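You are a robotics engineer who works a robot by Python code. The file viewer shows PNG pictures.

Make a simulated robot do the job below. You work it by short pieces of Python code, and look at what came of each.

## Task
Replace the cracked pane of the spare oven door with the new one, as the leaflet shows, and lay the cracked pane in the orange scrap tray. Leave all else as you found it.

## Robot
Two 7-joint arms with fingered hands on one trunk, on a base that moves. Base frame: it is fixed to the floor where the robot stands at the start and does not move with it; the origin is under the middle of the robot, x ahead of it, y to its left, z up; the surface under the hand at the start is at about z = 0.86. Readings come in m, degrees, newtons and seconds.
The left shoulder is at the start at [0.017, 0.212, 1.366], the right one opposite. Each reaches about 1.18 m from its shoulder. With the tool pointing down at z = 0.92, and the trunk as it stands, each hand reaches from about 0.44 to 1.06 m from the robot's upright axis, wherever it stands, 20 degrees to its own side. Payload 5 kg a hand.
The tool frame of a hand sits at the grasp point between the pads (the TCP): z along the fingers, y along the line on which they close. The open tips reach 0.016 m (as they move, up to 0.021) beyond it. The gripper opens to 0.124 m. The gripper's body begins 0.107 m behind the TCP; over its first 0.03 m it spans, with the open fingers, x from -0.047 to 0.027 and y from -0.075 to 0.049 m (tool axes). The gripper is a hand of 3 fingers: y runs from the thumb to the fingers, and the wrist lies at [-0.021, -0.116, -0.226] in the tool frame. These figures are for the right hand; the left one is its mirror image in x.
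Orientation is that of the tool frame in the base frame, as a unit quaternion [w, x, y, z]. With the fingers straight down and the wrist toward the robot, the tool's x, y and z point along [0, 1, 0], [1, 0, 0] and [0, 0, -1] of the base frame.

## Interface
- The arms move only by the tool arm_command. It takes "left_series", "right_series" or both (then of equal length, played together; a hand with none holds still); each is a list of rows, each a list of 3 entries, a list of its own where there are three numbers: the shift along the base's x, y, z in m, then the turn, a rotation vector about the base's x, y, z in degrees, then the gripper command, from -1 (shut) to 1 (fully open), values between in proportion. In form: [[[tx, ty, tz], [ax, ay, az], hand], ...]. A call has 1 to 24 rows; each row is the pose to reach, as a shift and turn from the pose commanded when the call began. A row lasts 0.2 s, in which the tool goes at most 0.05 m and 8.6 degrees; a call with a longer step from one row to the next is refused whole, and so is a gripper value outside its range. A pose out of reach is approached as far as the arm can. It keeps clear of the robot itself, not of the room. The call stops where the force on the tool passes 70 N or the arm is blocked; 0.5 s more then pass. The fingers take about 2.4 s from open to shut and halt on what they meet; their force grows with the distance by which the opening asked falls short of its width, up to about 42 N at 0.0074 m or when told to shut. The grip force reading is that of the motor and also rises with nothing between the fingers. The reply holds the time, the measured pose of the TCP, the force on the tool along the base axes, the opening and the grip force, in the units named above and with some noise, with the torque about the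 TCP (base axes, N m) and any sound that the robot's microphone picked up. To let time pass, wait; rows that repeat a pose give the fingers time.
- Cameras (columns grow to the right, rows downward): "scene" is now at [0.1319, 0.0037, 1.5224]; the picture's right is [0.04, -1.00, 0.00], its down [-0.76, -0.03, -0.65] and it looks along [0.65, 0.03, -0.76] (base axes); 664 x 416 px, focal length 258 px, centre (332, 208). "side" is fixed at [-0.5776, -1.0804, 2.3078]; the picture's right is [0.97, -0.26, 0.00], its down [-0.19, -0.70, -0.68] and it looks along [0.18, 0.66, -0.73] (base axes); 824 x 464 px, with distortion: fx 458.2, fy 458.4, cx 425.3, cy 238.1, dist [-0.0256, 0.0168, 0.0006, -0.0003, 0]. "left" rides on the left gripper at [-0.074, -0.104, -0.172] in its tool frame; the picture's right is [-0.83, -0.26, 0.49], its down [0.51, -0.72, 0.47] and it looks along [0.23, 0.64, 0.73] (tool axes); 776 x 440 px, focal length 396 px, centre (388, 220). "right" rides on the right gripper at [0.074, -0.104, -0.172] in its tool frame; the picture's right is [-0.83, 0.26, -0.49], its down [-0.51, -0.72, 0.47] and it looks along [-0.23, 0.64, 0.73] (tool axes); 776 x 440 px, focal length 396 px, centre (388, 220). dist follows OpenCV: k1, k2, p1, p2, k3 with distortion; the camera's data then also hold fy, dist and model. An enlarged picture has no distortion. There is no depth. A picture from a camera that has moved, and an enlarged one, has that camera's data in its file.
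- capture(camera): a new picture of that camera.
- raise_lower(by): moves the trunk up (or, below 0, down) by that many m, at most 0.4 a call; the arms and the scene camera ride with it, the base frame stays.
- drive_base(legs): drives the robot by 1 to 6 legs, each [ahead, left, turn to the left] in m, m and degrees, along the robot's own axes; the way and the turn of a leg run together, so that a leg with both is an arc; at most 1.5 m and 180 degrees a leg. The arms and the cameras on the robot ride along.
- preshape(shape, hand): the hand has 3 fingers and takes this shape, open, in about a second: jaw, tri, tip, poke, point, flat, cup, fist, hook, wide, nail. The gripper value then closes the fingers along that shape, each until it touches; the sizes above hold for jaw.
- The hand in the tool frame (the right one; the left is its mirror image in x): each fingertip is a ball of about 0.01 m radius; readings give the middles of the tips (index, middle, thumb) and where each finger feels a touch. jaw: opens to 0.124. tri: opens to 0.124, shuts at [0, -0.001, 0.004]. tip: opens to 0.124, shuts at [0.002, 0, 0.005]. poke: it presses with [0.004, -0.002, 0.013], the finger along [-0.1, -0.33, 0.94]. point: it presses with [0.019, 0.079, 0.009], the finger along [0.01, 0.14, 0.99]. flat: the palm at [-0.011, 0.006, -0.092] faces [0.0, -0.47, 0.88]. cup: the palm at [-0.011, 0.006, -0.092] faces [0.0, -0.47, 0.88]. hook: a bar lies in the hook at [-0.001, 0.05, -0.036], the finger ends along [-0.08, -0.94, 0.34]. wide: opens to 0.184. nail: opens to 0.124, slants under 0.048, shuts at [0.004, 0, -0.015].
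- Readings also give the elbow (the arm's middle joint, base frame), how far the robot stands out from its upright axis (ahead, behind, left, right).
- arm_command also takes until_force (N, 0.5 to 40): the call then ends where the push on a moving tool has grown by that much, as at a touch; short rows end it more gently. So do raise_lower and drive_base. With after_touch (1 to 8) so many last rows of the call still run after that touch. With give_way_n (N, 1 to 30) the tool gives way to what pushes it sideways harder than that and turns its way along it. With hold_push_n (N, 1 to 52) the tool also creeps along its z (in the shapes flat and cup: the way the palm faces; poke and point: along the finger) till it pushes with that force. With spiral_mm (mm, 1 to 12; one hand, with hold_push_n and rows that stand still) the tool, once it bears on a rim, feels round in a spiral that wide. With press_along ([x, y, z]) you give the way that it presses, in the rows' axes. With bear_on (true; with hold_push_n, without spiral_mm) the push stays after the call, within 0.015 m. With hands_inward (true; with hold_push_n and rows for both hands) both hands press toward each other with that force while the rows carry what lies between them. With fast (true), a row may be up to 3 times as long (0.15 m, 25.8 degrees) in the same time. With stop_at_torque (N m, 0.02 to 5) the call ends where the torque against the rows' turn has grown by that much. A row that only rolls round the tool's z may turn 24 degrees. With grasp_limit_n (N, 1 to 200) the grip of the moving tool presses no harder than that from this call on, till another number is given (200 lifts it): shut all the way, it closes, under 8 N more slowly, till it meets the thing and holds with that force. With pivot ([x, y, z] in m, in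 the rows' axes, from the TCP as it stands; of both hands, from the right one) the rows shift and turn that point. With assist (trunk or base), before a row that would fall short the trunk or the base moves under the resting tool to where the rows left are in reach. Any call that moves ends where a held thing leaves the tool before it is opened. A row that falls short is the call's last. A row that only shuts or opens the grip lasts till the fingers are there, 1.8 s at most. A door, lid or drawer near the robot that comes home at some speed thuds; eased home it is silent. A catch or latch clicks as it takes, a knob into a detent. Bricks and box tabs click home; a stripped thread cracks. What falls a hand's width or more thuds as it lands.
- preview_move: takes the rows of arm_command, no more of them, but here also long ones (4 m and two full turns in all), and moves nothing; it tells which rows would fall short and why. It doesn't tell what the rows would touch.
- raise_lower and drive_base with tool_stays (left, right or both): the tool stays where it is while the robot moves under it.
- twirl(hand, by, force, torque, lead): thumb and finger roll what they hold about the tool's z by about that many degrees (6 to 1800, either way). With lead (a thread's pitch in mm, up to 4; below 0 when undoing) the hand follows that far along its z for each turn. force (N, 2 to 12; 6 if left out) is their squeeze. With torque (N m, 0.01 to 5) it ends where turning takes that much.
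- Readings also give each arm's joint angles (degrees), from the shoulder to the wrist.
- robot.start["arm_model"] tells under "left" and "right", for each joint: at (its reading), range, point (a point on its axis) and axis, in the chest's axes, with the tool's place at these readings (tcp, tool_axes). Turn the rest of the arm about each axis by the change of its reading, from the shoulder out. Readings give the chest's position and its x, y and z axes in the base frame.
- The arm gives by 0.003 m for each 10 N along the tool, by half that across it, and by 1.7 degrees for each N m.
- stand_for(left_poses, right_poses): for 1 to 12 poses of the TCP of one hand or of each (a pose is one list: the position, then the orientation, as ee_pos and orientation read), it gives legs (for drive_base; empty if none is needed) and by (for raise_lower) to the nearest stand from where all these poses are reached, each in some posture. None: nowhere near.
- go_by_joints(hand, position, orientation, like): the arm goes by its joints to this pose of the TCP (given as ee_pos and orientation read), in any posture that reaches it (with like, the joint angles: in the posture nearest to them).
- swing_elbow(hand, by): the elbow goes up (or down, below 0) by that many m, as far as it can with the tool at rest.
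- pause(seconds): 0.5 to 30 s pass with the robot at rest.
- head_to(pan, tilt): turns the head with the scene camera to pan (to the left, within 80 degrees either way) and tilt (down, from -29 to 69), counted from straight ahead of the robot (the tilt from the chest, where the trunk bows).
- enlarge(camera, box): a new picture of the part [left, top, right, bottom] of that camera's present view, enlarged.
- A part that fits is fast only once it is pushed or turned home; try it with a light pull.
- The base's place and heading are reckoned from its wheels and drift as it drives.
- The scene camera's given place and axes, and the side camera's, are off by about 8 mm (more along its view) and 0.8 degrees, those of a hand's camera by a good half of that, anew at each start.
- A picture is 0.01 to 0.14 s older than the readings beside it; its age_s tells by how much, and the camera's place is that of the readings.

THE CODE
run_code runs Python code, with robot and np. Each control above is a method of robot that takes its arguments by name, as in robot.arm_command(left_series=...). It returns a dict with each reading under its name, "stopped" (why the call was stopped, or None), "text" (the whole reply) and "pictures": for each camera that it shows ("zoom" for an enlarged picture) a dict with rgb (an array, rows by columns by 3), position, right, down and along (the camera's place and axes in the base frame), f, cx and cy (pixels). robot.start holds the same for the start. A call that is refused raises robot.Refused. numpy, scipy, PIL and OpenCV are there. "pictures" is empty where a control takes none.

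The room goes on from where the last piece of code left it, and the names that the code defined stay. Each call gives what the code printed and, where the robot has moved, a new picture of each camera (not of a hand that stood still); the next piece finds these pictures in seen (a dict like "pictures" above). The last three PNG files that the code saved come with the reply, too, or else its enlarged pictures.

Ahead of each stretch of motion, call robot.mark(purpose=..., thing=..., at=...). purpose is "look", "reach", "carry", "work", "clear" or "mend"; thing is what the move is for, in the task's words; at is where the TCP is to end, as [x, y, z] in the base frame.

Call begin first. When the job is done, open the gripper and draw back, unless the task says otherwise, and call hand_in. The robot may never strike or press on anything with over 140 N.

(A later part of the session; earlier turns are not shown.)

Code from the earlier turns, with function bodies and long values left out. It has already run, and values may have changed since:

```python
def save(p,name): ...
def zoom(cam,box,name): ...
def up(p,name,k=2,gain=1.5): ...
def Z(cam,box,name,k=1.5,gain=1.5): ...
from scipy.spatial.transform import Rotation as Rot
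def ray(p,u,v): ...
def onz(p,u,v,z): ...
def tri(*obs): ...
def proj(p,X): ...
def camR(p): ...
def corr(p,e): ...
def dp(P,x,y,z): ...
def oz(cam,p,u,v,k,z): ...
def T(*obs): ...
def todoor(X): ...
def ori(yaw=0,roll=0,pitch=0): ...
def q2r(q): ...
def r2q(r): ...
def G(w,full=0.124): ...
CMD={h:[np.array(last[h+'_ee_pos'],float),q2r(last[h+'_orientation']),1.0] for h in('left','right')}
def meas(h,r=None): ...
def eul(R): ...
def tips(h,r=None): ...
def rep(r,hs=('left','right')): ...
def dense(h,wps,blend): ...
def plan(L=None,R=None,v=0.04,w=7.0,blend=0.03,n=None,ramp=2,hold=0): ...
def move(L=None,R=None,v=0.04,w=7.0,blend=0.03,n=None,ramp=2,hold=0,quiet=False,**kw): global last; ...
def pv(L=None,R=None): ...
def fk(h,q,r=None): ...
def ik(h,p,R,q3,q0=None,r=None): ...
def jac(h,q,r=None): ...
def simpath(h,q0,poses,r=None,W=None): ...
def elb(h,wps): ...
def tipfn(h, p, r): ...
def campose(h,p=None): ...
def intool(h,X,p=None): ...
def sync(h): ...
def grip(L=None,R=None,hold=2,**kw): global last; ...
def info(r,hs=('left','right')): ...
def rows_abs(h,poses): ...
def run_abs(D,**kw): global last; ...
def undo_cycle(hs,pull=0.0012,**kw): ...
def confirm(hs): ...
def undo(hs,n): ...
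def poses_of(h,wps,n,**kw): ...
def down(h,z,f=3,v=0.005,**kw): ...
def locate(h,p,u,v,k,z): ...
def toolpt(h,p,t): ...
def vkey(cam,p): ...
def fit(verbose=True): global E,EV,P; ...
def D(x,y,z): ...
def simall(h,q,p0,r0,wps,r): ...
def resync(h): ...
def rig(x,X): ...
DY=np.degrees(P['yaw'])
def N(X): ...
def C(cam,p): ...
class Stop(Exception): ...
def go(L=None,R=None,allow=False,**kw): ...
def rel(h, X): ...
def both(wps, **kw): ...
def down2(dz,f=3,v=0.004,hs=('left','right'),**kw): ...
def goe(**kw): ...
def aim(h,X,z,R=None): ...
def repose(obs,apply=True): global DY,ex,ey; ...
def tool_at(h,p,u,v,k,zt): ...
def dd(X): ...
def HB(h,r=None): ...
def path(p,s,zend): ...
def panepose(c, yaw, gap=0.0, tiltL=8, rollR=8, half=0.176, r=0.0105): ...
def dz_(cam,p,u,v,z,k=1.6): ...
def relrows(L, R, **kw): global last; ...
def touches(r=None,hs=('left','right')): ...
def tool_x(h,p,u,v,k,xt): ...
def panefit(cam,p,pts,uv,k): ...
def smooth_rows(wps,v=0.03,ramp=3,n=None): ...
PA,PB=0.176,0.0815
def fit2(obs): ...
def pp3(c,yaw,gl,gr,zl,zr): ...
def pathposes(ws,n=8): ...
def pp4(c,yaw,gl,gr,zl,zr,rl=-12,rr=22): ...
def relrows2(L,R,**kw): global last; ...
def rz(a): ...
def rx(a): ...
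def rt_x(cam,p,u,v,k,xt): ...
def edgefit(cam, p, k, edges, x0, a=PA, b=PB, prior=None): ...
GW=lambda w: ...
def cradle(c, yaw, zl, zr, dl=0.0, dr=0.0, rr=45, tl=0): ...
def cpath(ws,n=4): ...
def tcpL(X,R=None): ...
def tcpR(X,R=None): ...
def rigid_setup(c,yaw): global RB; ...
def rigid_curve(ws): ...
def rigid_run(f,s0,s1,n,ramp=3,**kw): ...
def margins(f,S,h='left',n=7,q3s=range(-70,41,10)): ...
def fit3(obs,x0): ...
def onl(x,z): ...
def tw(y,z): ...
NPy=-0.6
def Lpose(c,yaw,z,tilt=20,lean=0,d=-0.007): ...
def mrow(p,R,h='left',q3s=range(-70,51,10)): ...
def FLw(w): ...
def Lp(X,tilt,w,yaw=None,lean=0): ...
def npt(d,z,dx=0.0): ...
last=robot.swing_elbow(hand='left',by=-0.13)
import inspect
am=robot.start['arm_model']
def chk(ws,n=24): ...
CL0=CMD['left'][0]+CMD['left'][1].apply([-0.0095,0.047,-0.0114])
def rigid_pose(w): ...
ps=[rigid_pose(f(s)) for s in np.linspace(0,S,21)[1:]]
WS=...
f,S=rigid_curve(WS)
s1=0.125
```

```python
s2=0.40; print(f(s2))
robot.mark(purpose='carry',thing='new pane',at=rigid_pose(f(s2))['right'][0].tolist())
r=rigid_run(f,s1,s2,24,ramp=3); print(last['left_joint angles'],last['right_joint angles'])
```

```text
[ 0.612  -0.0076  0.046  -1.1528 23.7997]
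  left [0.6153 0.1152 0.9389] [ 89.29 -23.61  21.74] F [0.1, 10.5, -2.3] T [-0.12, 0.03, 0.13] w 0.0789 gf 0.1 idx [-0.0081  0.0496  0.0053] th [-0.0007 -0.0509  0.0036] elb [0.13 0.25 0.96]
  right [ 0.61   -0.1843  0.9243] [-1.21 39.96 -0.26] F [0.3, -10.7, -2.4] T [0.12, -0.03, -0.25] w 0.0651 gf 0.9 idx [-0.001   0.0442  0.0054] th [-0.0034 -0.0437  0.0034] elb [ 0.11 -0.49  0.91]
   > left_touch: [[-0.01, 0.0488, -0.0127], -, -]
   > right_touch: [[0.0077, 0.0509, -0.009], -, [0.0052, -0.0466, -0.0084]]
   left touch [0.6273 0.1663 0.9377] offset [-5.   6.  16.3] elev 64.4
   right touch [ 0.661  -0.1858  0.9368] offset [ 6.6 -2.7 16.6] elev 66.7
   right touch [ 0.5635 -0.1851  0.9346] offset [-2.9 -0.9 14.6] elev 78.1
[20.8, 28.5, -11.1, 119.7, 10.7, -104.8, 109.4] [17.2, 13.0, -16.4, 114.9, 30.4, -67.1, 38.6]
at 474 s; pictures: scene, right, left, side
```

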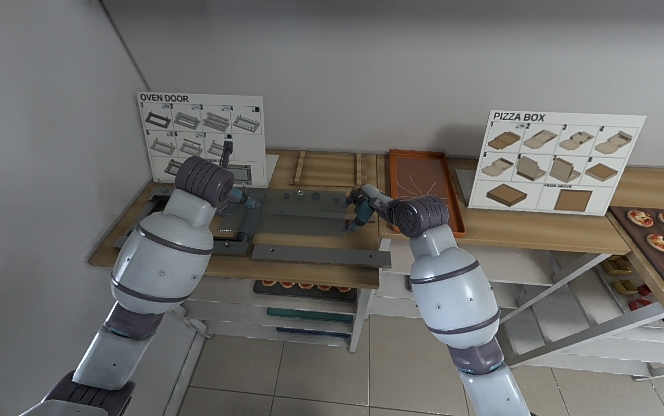

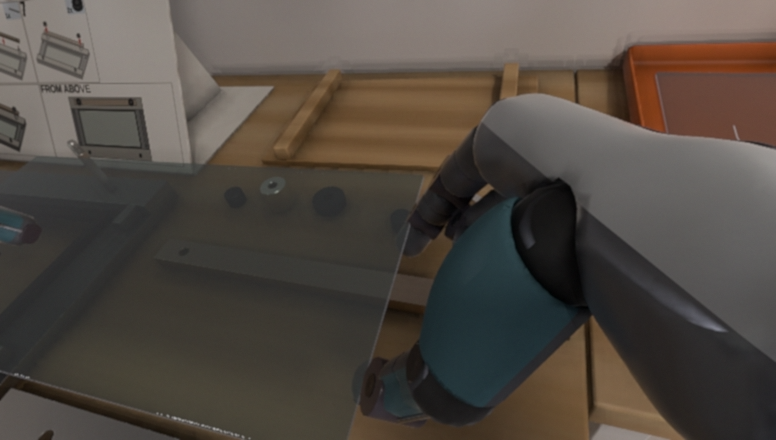

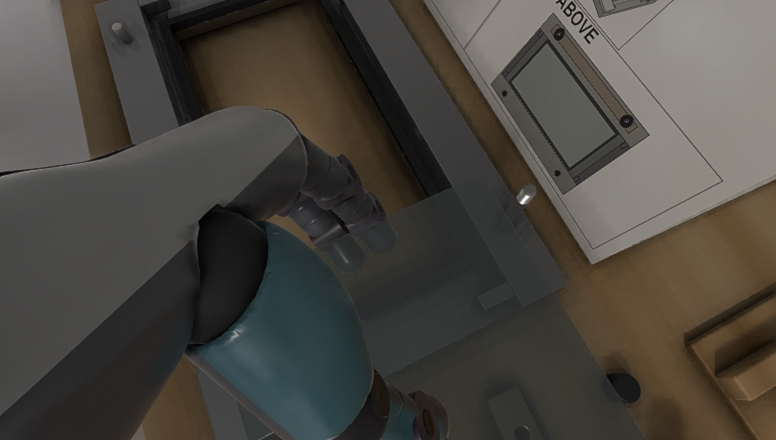

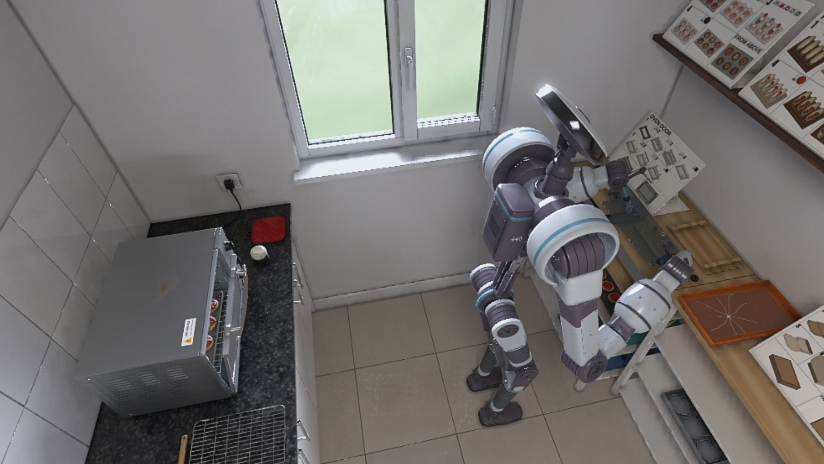

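```python
ps=[rigid_pose(f(s)) for s in np.linspace(s2,S,24)]
for h in ('left','right'):
    o=simpath(h,last[h+'_joint angles'],[p[h] for p in ps])
    for q,pts in o[3::4]: print(h,q.round(0),pts[3].round(3))
pR_=robot.capture(camera='right')['pictures']['right']; up(pR_,'r.png',2,1.8)
pL_=Z('left',[300,100,700,440],'l.png',1.6,2.2)
```

```text
left [  20.   31.   -8.  119.   14. -103.  107.] [0.124 0.27  0.968]
left [  19.   34.   -4.  116.   18. -103.  104.] [0.119 0.294 0.982]
left [  20.   37.   -0.  112.   22. -102.  100.] [0.117 0.316 0.997]
left [  20.   40.    2.  107.   26. -102.   96.] [0.119 0.335 1.014]
left [  22.   42.    3.  102.   28. -102.   92.] [0.126 0.353 1.032]
left [  25.   45.    3.   94.   30. -102.   87.] [0.138 0.368 1.051]
right [ 18.  10. -19. 114.  26. -68.  40.] [ 0.118 -0.463  0.905]
right [ 19.   5. -23. 112.  21. -68.  42.] [ 0.126 -0.426  0.903]
right [ 20.   1. -26. 110.  16. -67.  44.] [ 0.132 -0.389  0.903]
right [ 21.  -3. -29. 107.  11. -66.  46.] [ 0.138 -0.353  0.907]
right [ 22.  -7. -31. 103.   7. -65.  47.] [ 0.144 -0.317  0.913]
right [ 23. -11. -34.  98.   3. -63.  49.] [ 0.151 -0.282  0.922]
at 474 s; pictures: r.png, l.png
```

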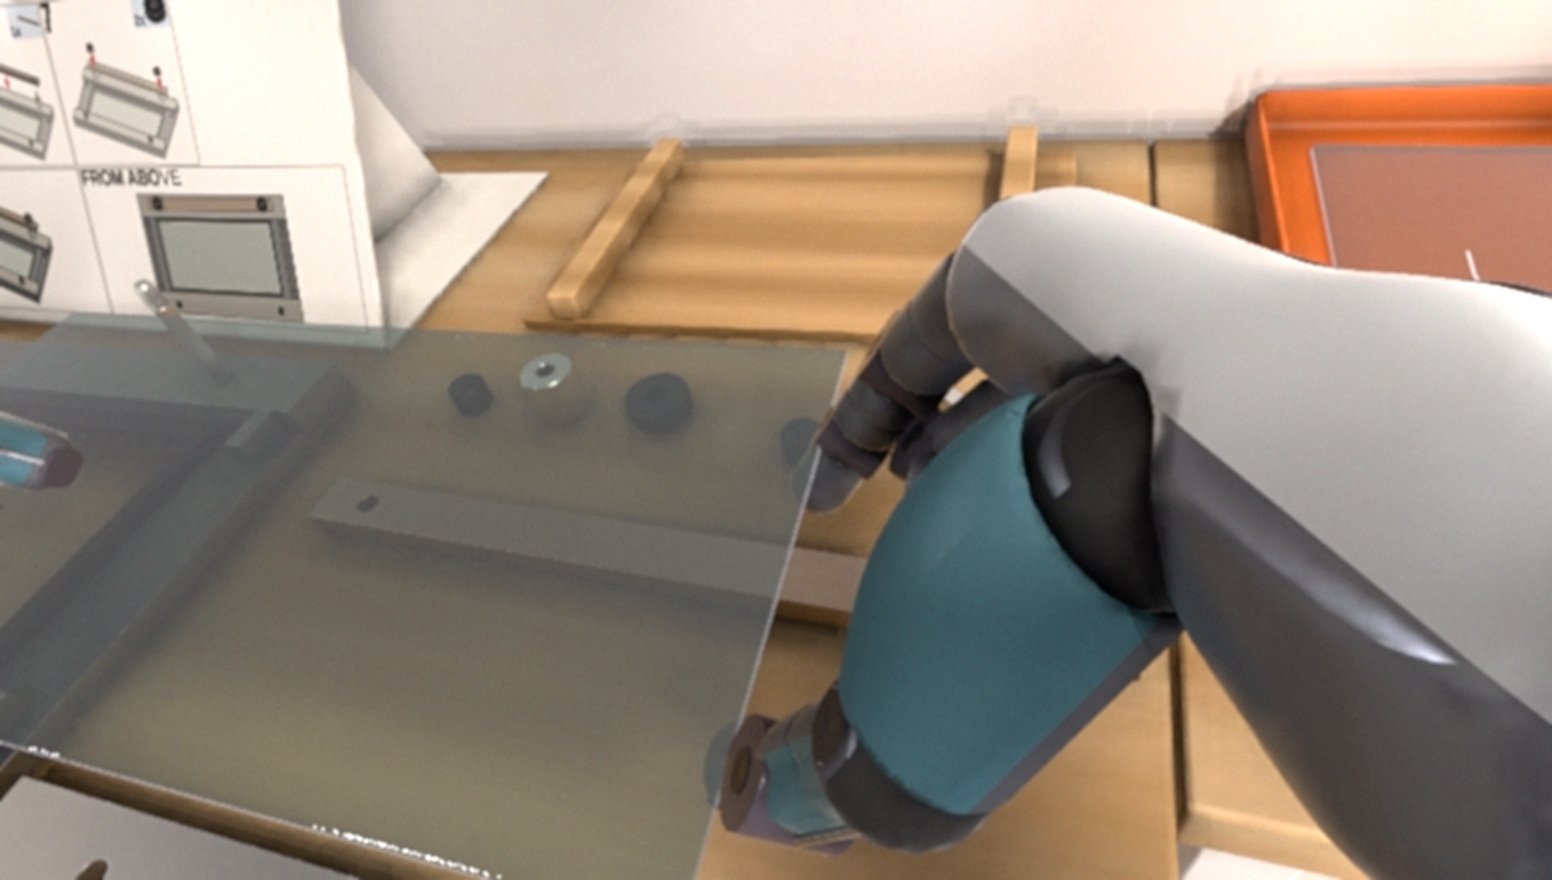

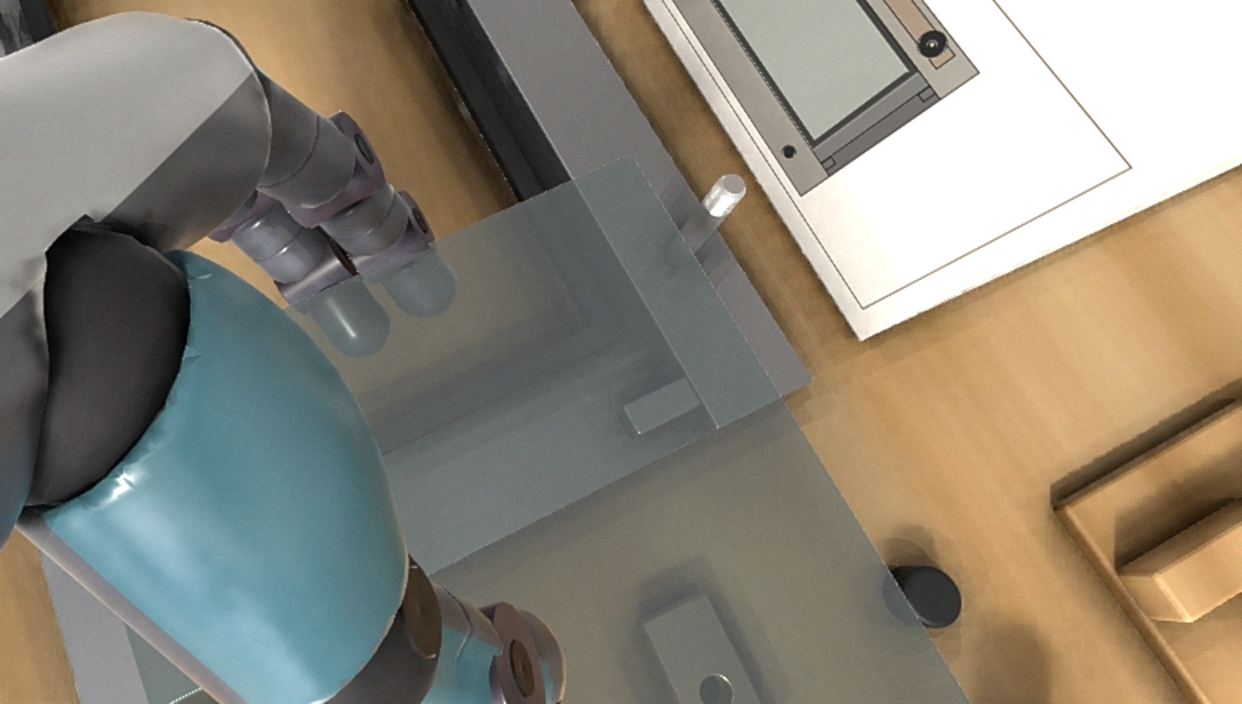

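```python
x0=[0.612,-0.0076,0.94,DY,0,0]
fr=edgefit('right',pR_,2,{(PB,PA):[(73,313)],(PB,-PA):[(847,351)],'right':[(820,445),(780,595),(697,880)],'near':[(0,744),(330,835),(495,879)],'far':[(400,329)]},x0,prior={4:3,5:3})
print(fr)
for z in (0.938,0.940,0.942):
    print(z,[oz('left',pL_,u,v,1.6,z) for u,v in [(632,156),(780,395),(968,700),(440,245)]])
print('stud top L cam',oz('left',pL_,731,185,1.6,0.942),'R cam',oz('right',pR_,142,286,2,0.942),'model',D(0.099,-0.1415,0.942))
print('door corner far right top', oz('left',pL_,810,378,1.6,0.885), oz('right',pR_,333,364,2,0.885), D(0.12,-0.195,0.885))
print('rail inner corner', dz_('left',pL_,718,428,0.885), dz_('left',pL_,575,180,0.885),dz_('right',pR_,288,414,0.885,2))
```

```text
(array([ 0.6138, -0.0089,  0.9366, -1.0722, -0.1217, -2.1732]), np.float64(0.35))
0.938 [array([0.7003, 0.1638, 0.938 ]), array([0.6992, 0.089 , 0.938 ]), array([0.6979, 0.0135, 0.938 ]), array([0.6397, 0.1634, 0.938 ])]
0.94 [array([0.6994, 0.1631, 0.94  ]), array([0.6983, 0.089 , 0.94  ]), array([0.697 , 0.0142, 0.94  ]), array([0.6393, 0.1627, 0.94  ])]
0.942 [array([0.6985, 0.1624, 0.942 ]), array([0.6974, 0.089 , 0.942 ]), array([0.6961, 0.015 , 0.942 ]), array([0.639, 0.162, 0.942])]
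stud top L cam [0.7183 0.1429 0.942 ] R cam [0.7158 0.1386 0.942 ] model [0.7171 0.1414 0.942 ]
door corner far right top [0.7353 0.0885 0.885 ] [0.7317 0.0834 0.885 ] [0.7371 0.0875 0.885 ]
rail inner corner [ 0.083  -0.1952] [ 0.0831 -0.1005] [ 0.0796 -0.2001]
at 474 s; pictures: none, as the robot has not moved
```

```python
robot.mark(purpose='carry',thing='new pane',at=rigid_pose(f(S))['right'][0].tolist())
r=rigid_run(f,s2,S,24,ramp=3); print(last['left_joint angles'],last['right_joint angles'],last['stands out'])
pR_=robot.capture(camera='right')['pictures']['right']; up(pR_,'r.png',2,1.8)
pL_=robot.capture(camera='left')['pictures']['left']; up(pL_,'l.png',2,2.2)
```

```text
left [0.6206 0.4089 0.9325] [89.38 -7.96 22.13] F [0.4, 10.7, -2.8] T [-0.11, 0.03, 0.11] w 0.0787 gf 0.1 idx [-0.0086  0.0492  0.0055] th [-0.0007 -0.0509  0.0036] elb [0.14 0.37 1.05]
  right [0.6137 0.1074 0.9126] [-1.46 39.98  0.1 ] F [0.7, -10.2, -2.7] T [0.12, -0.03, -0.26] w 0.0659 gf 0.4 idx [-0.001   0.0442  0.0054] th [-0.0034 -0.0437  0.0034] elb [ 0.24 -0.4   0.95]
   > left_touch: [[-0.0099, 0.0475, -0.0124], -, -]
   > right_touch: [[0.0079, 0.0516, -0.01], -, [0.0065, -0.0476, -0.008]]
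   left touch [0.6307 0.4574 0.9291] offset [-1.1  5.2 17.2] elev 72.9
   right touch [0.6652 0.1069 0.9252] offset [ 7.3 -3.2 17.5] elev 65.5
   right touch [0.566  0.1097 0.9228] offset [-3.9  0.4 15.1] elev 75.5
[24.7, 44.5, 3.3, 94.2, 29.6, -101.9, 86.9] [35.8, 3.6, -51.2, 97.9, 8.3, -60.6, 72.8] [0.682, 0.26, 0.691, 0.297]
at 480 s; pictures: scene, right, left, side, r.png, l.png
```

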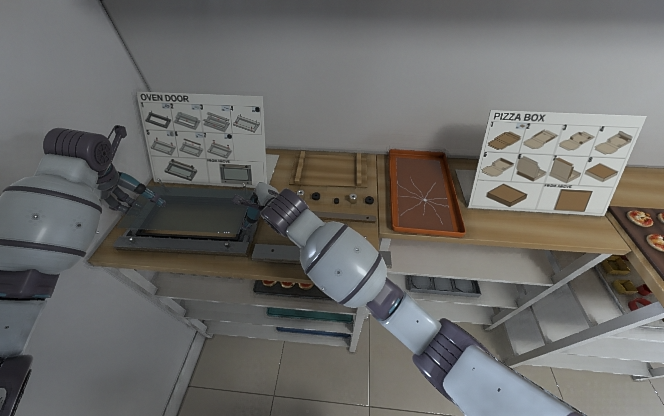

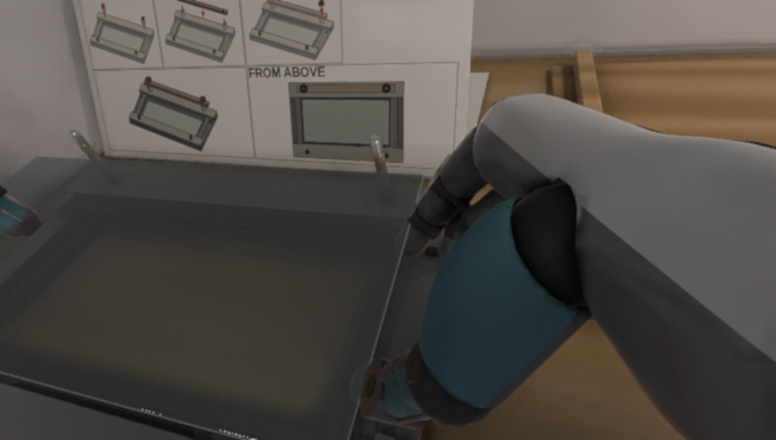

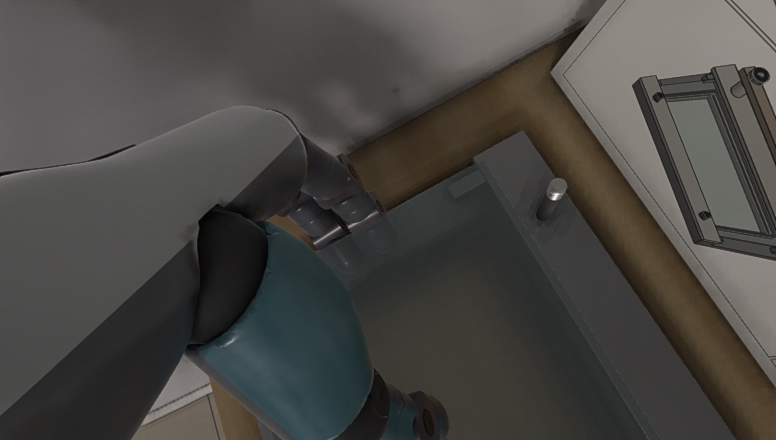

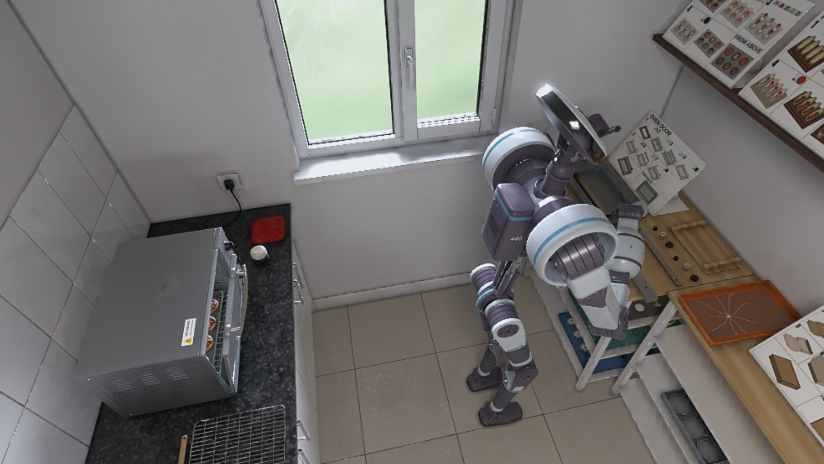

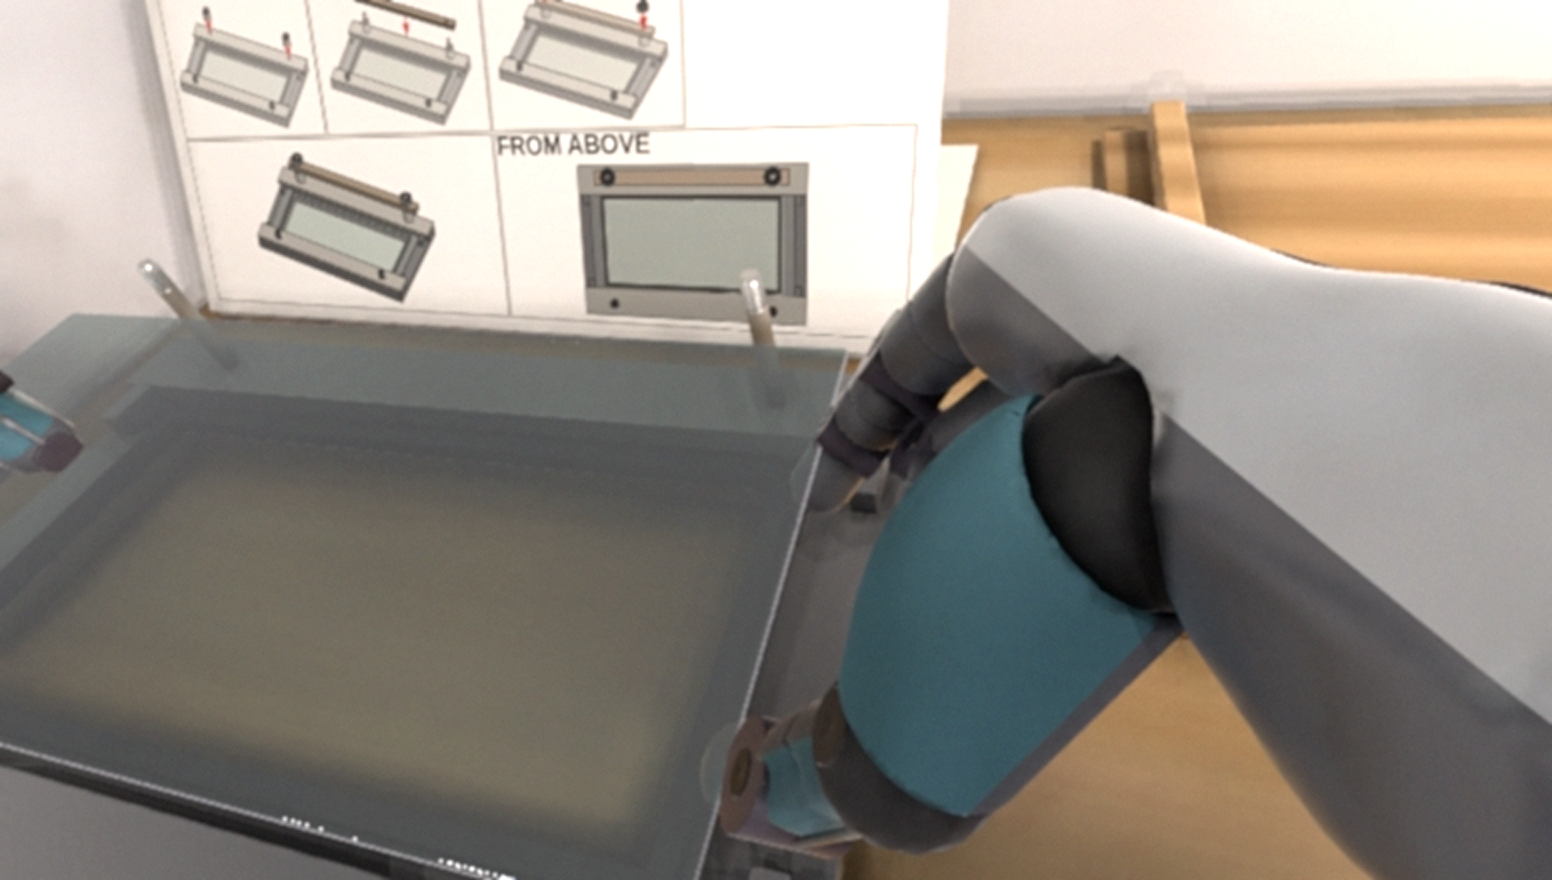

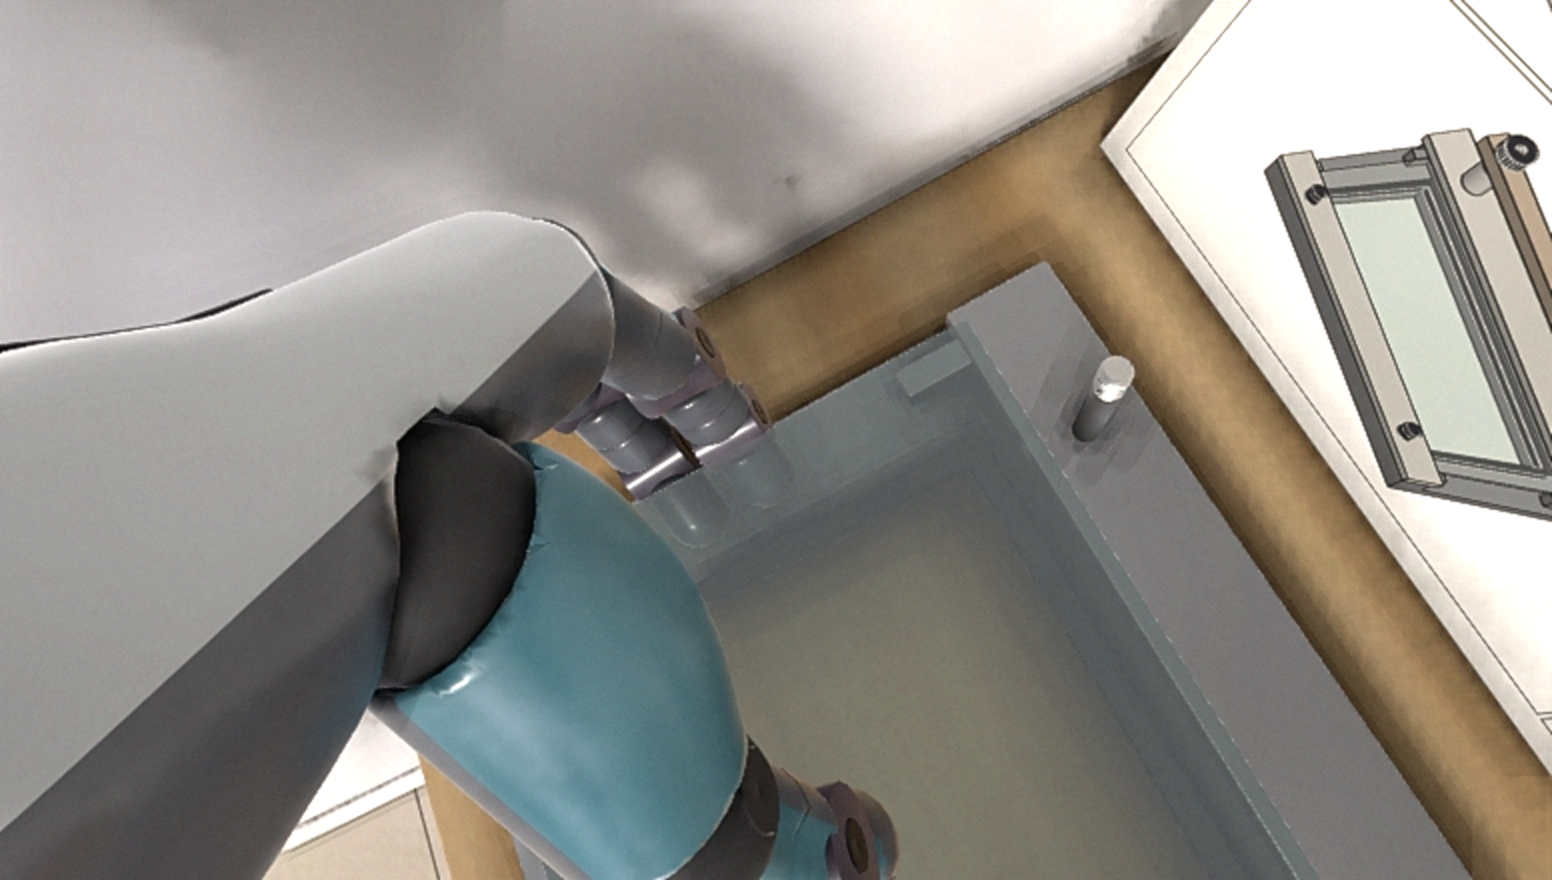

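```python
zl=Z('left',[380,110,680,440],'l.png',2.2,2.6)
zr1=Z('right',[0,120,440,260],'r1.png',2,2.2)
zr2=Z('right',[0,330,460,440],'r2.png',2,2.2)
```

```text
at 480 s; pictures: l.png, r1.png, r2.png
```

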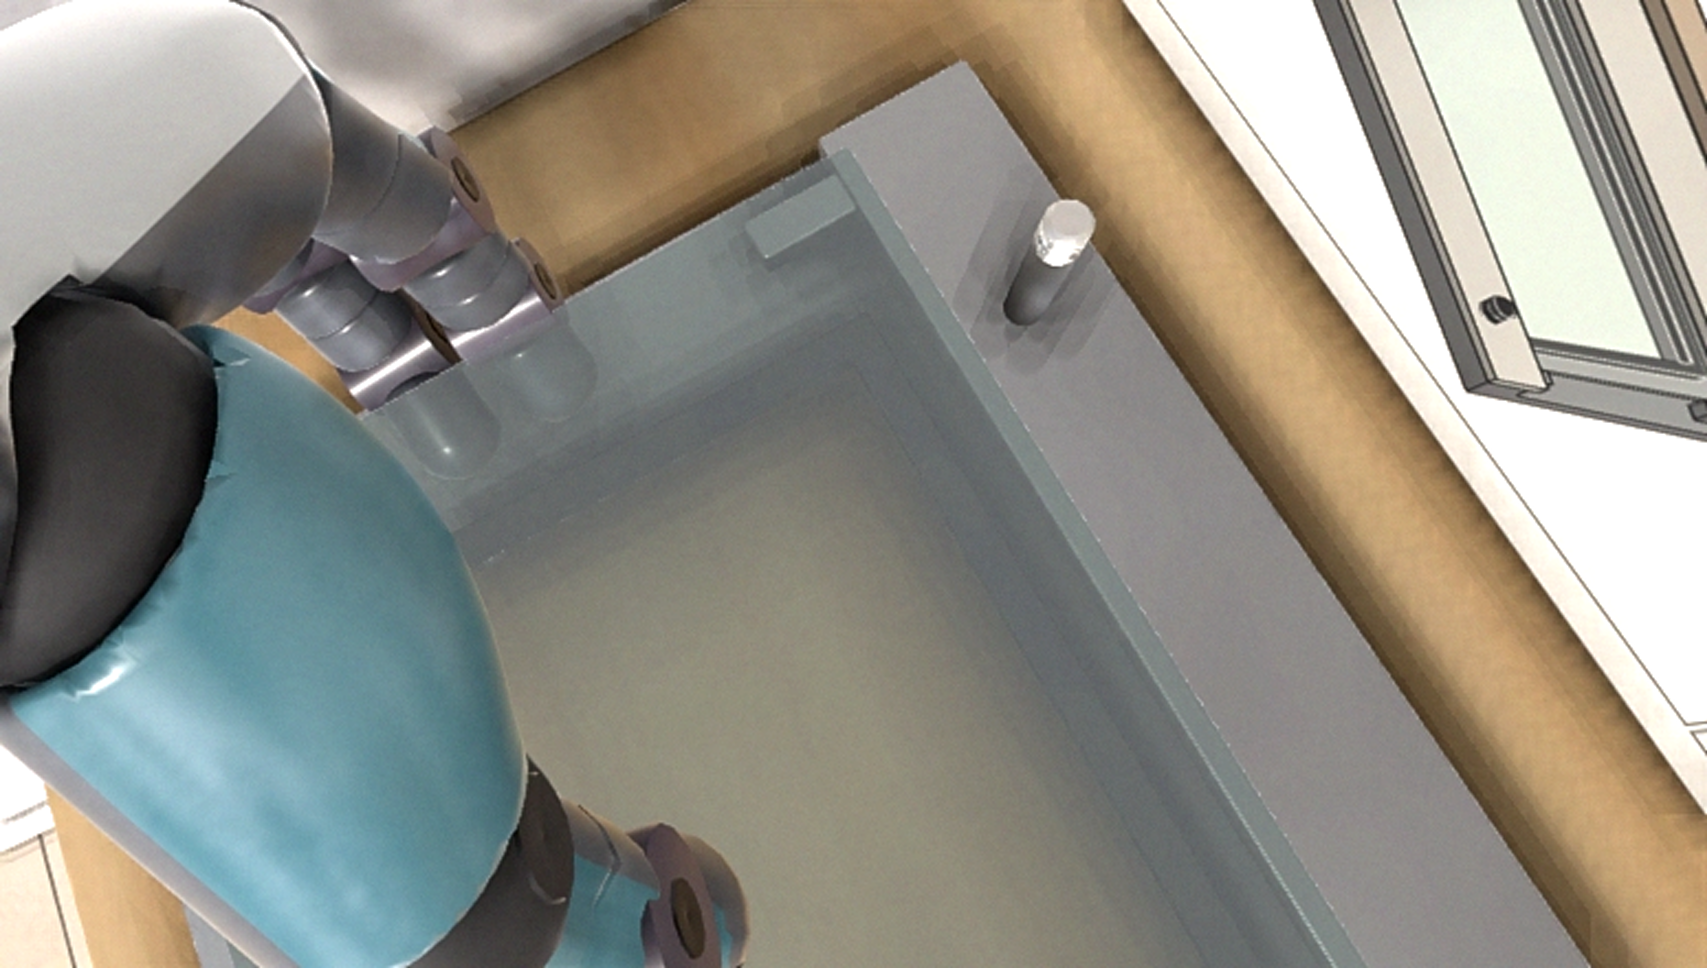

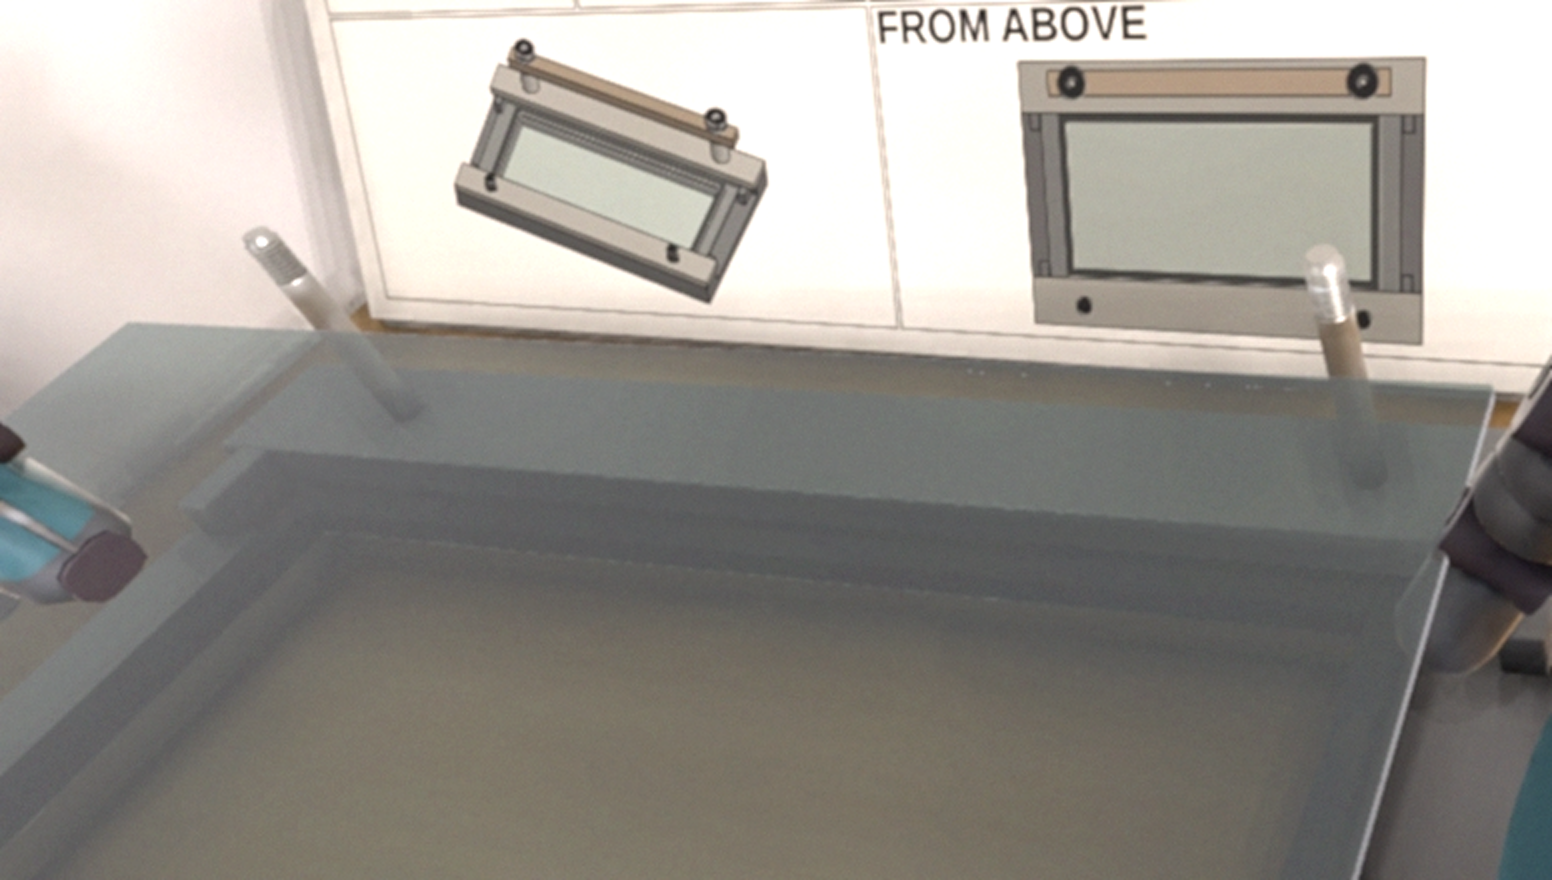

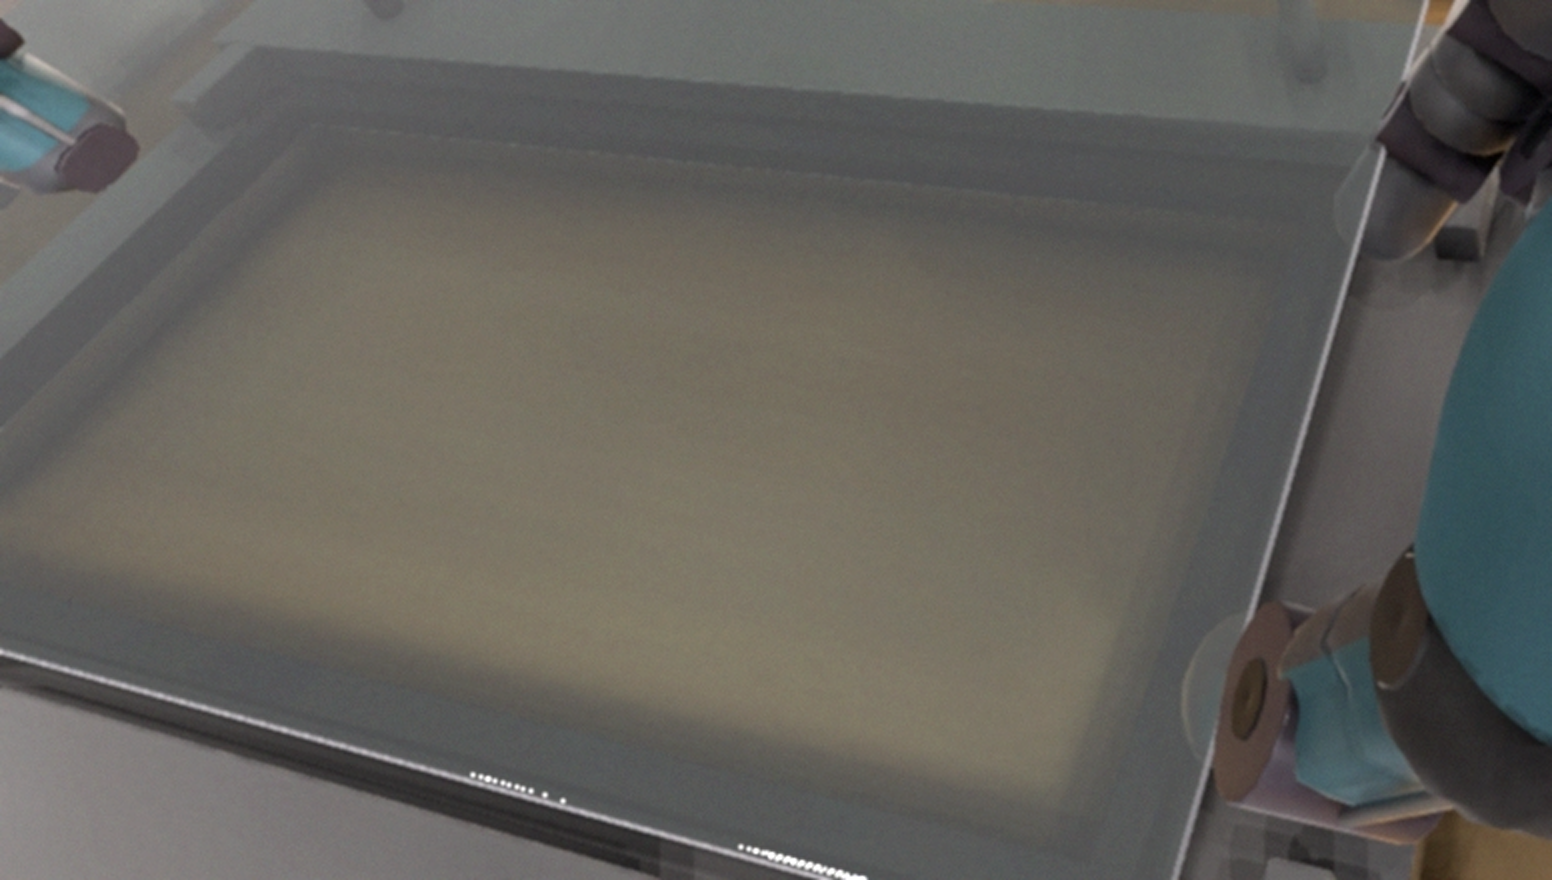

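```python
x0=[0.616,0.285,0.927,DY,0,0]
fr=edgefit('right',pR_,2,{(PB,PA):[(75,314)],(PB,-PA):[(846,350)],'right':[(820,445),(780,595),(697,880)],'near':[(0,743),(290,821),(505,879)],'far':[(400,329)]},x0,prior={4:3,5:3})
print(fr); xr=fr[0]; Rp=Rot.from_euler('ZXY',xr[3:],degrees=True)
for sx,sy in ((1,1),(1,-1),(-1,1),(-1,-1)):
    c=xr[:3]+Rp.apply([sx*PB,sy*PA,0]); print(' corner',sx,sy,np.round(dd(c),4),c[2].round(4))
print('R far rail',[dz_('right',zr1,u,v,0.885,2) for u,v in [(228,447),(860,492),(1440,540)]])
print('R near rail',[dz_('right',zr2,u,v,0.885,2) for u,v in [(0,686),(640,877)]])
print('R stops',[dz_('right',zr1,u,v,0.884,2) for u,v in [(1502,643),(1545,646),(183,503),(205,508),(268,450)]],[dz_('right',zr2,u,v,0.884,2) for u,v in [(1270,858),(1335,870)]])
print('R studs',[dz_('right',zr1,u,v,0.942,2) for u,v in [(259,236),(1323,254)]])
print('L rail',[dz_('left',zl,u,v,0.885,2.2) for u,v in [(819,140),(1335,966),(963,60)]],'stop',[dz_('left',zl,u,v,0.884,2.2) for u,v in [(747,222),(768,258),(857,210),(836,176)]],'stud',dz_('left',zl,1068,218,0.942,2.2))
for z in (0.930,0.933,0.936): print('L pane',z,[dz_('left',zl,u,v,z,2.2) for u,v in [(847,150),(1367,966),(565,305),(365,412)]])
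# joint triangulation of far-left corner
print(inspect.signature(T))
```

```text
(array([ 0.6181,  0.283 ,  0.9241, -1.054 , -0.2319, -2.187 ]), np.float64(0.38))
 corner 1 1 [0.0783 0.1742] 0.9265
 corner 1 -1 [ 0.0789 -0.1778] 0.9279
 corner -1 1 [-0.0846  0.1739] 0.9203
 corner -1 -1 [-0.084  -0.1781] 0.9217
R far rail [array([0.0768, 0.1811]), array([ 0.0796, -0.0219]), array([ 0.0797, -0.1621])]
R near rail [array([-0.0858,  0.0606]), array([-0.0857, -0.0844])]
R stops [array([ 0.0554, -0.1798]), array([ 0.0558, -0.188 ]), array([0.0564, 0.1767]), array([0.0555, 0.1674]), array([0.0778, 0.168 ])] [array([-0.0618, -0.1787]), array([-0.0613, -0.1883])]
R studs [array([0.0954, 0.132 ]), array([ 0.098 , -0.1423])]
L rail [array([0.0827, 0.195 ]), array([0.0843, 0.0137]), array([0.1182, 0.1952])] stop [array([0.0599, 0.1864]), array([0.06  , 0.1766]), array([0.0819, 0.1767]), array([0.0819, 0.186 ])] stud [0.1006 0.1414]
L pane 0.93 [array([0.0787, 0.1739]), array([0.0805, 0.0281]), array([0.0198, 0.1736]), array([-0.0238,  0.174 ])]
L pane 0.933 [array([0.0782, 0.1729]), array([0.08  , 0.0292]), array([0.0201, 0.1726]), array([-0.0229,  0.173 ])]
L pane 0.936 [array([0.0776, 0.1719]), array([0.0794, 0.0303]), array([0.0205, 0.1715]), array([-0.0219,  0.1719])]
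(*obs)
at 480 s; pictures: none, as the robot has not moved
```

```python
robot.mark(purpose='carry',thing='new pane',at=(CMD['right'][0]+[0.0012,0.0005,-0.024]).tolist())
r=both([(0.0012,0.0005,-0.012),(0.0012,0.0005,-0.019)],v=0.006,ramp=2,blend=0.004); touches()
r=down2(0.008,f=2.5,v=0.002); touches()
pR_=robot.capture(camera='right')['pictures']['right']; up(pR_,'r.png',2,1.8)
zl=Z('left',[300,110,680,440],'l.png',2,2.6)
```

```text
left [0.6226 0.4096 0.9147] [89.3  -8.02 21.97] F [0.0, 10.5, -2.6] T [-0.09, -0.01, 0.19] w 0.0786 gf 0.1 idx [-0.0086  0.0492  0.0055] th [-0.0007 -0.0509  0.0036] elb [0.14 0.36 1.05]
  right [0.6155 0.1078 0.8949] [-1.42 40.01  0.02] F [0.3, -10.9, -3.4] T [0.1, -0.02, -0.28] w 0.066 gf 0.8 idx [-0.001   0.0442  0.0054] th [-0.0034 -0.0437  0.0034] elb [ 0.24 -0.39  0.95]
   > left_touch: [[-0.0098, 0.0473, -0.0118], -, -]
   > right_touch: [[0.0086, 0.051, -0.0081], -, [0.0065, -0.0478, -0.0088]]
   left touch [0.6338 0.4572 0.9101] offset [-1.1  4.7 16.8] elev 73.8
   right touch [0.667  0.1082 0.9077] offset [ 6.8 -1.5 16.5] elev 67.3
   right touch [0.5682 0.1087 0.9069] offset [-4.1 -0.1 15.7] elev 75.4
down: stopped in row 4 (right hand): the force on the tool changed by as much as 
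  left [0.6213 0.4109 0.9052] [89.46 -7.91 21.87] F [0.6, 5.5, -0.7] T [-0.06, 0.05, 0.07] w 0.0764 gf 0.1 idx [-0.0087  0.0457  0.0053] th [-0.0007 -0.0509  0.0036] elb [0.14 0.36 1.04]
  right [0.6157 0.1059 0.8886] [-1.72 40.17  0.3 ] F [-0.1, -5.9, -1.2] T [0.08, 0.04, -0.06] w 0.0656 gf 1.0 idx [-0.001   0.0442  0.0054] th [-0.0016 -0.0437  0.0027] elb [ 0.24 -0.4   0.94]
   > left_touch: [[-0.0105, 0.0451, -0.0123], [0.021, 0.0476, 0.0165], -]
   > right_touch: [[0.0089, 0.0493, -0.0085], -, [0.0017, -0.048, -0.0017]]
   left touch [0.6327 0.4566 0.9035] offset [-0.5  6.1 16.6] elev 69.9
   left touch [0.6053 0.4483 0.8717] offset [ -4.1  -5.2 -10.7] elev -58.3
   right touch [0.6649 0.1065 0.9019] offset [ 5.1 -1.5 17. ] elev 72.5
   right touch [0.5675 0.1078 0.8925] offset [-4.3 -0.2  5.5] elev 52.1
at 483 s; pictures: scene, right, left, side, r.png, l.png
```

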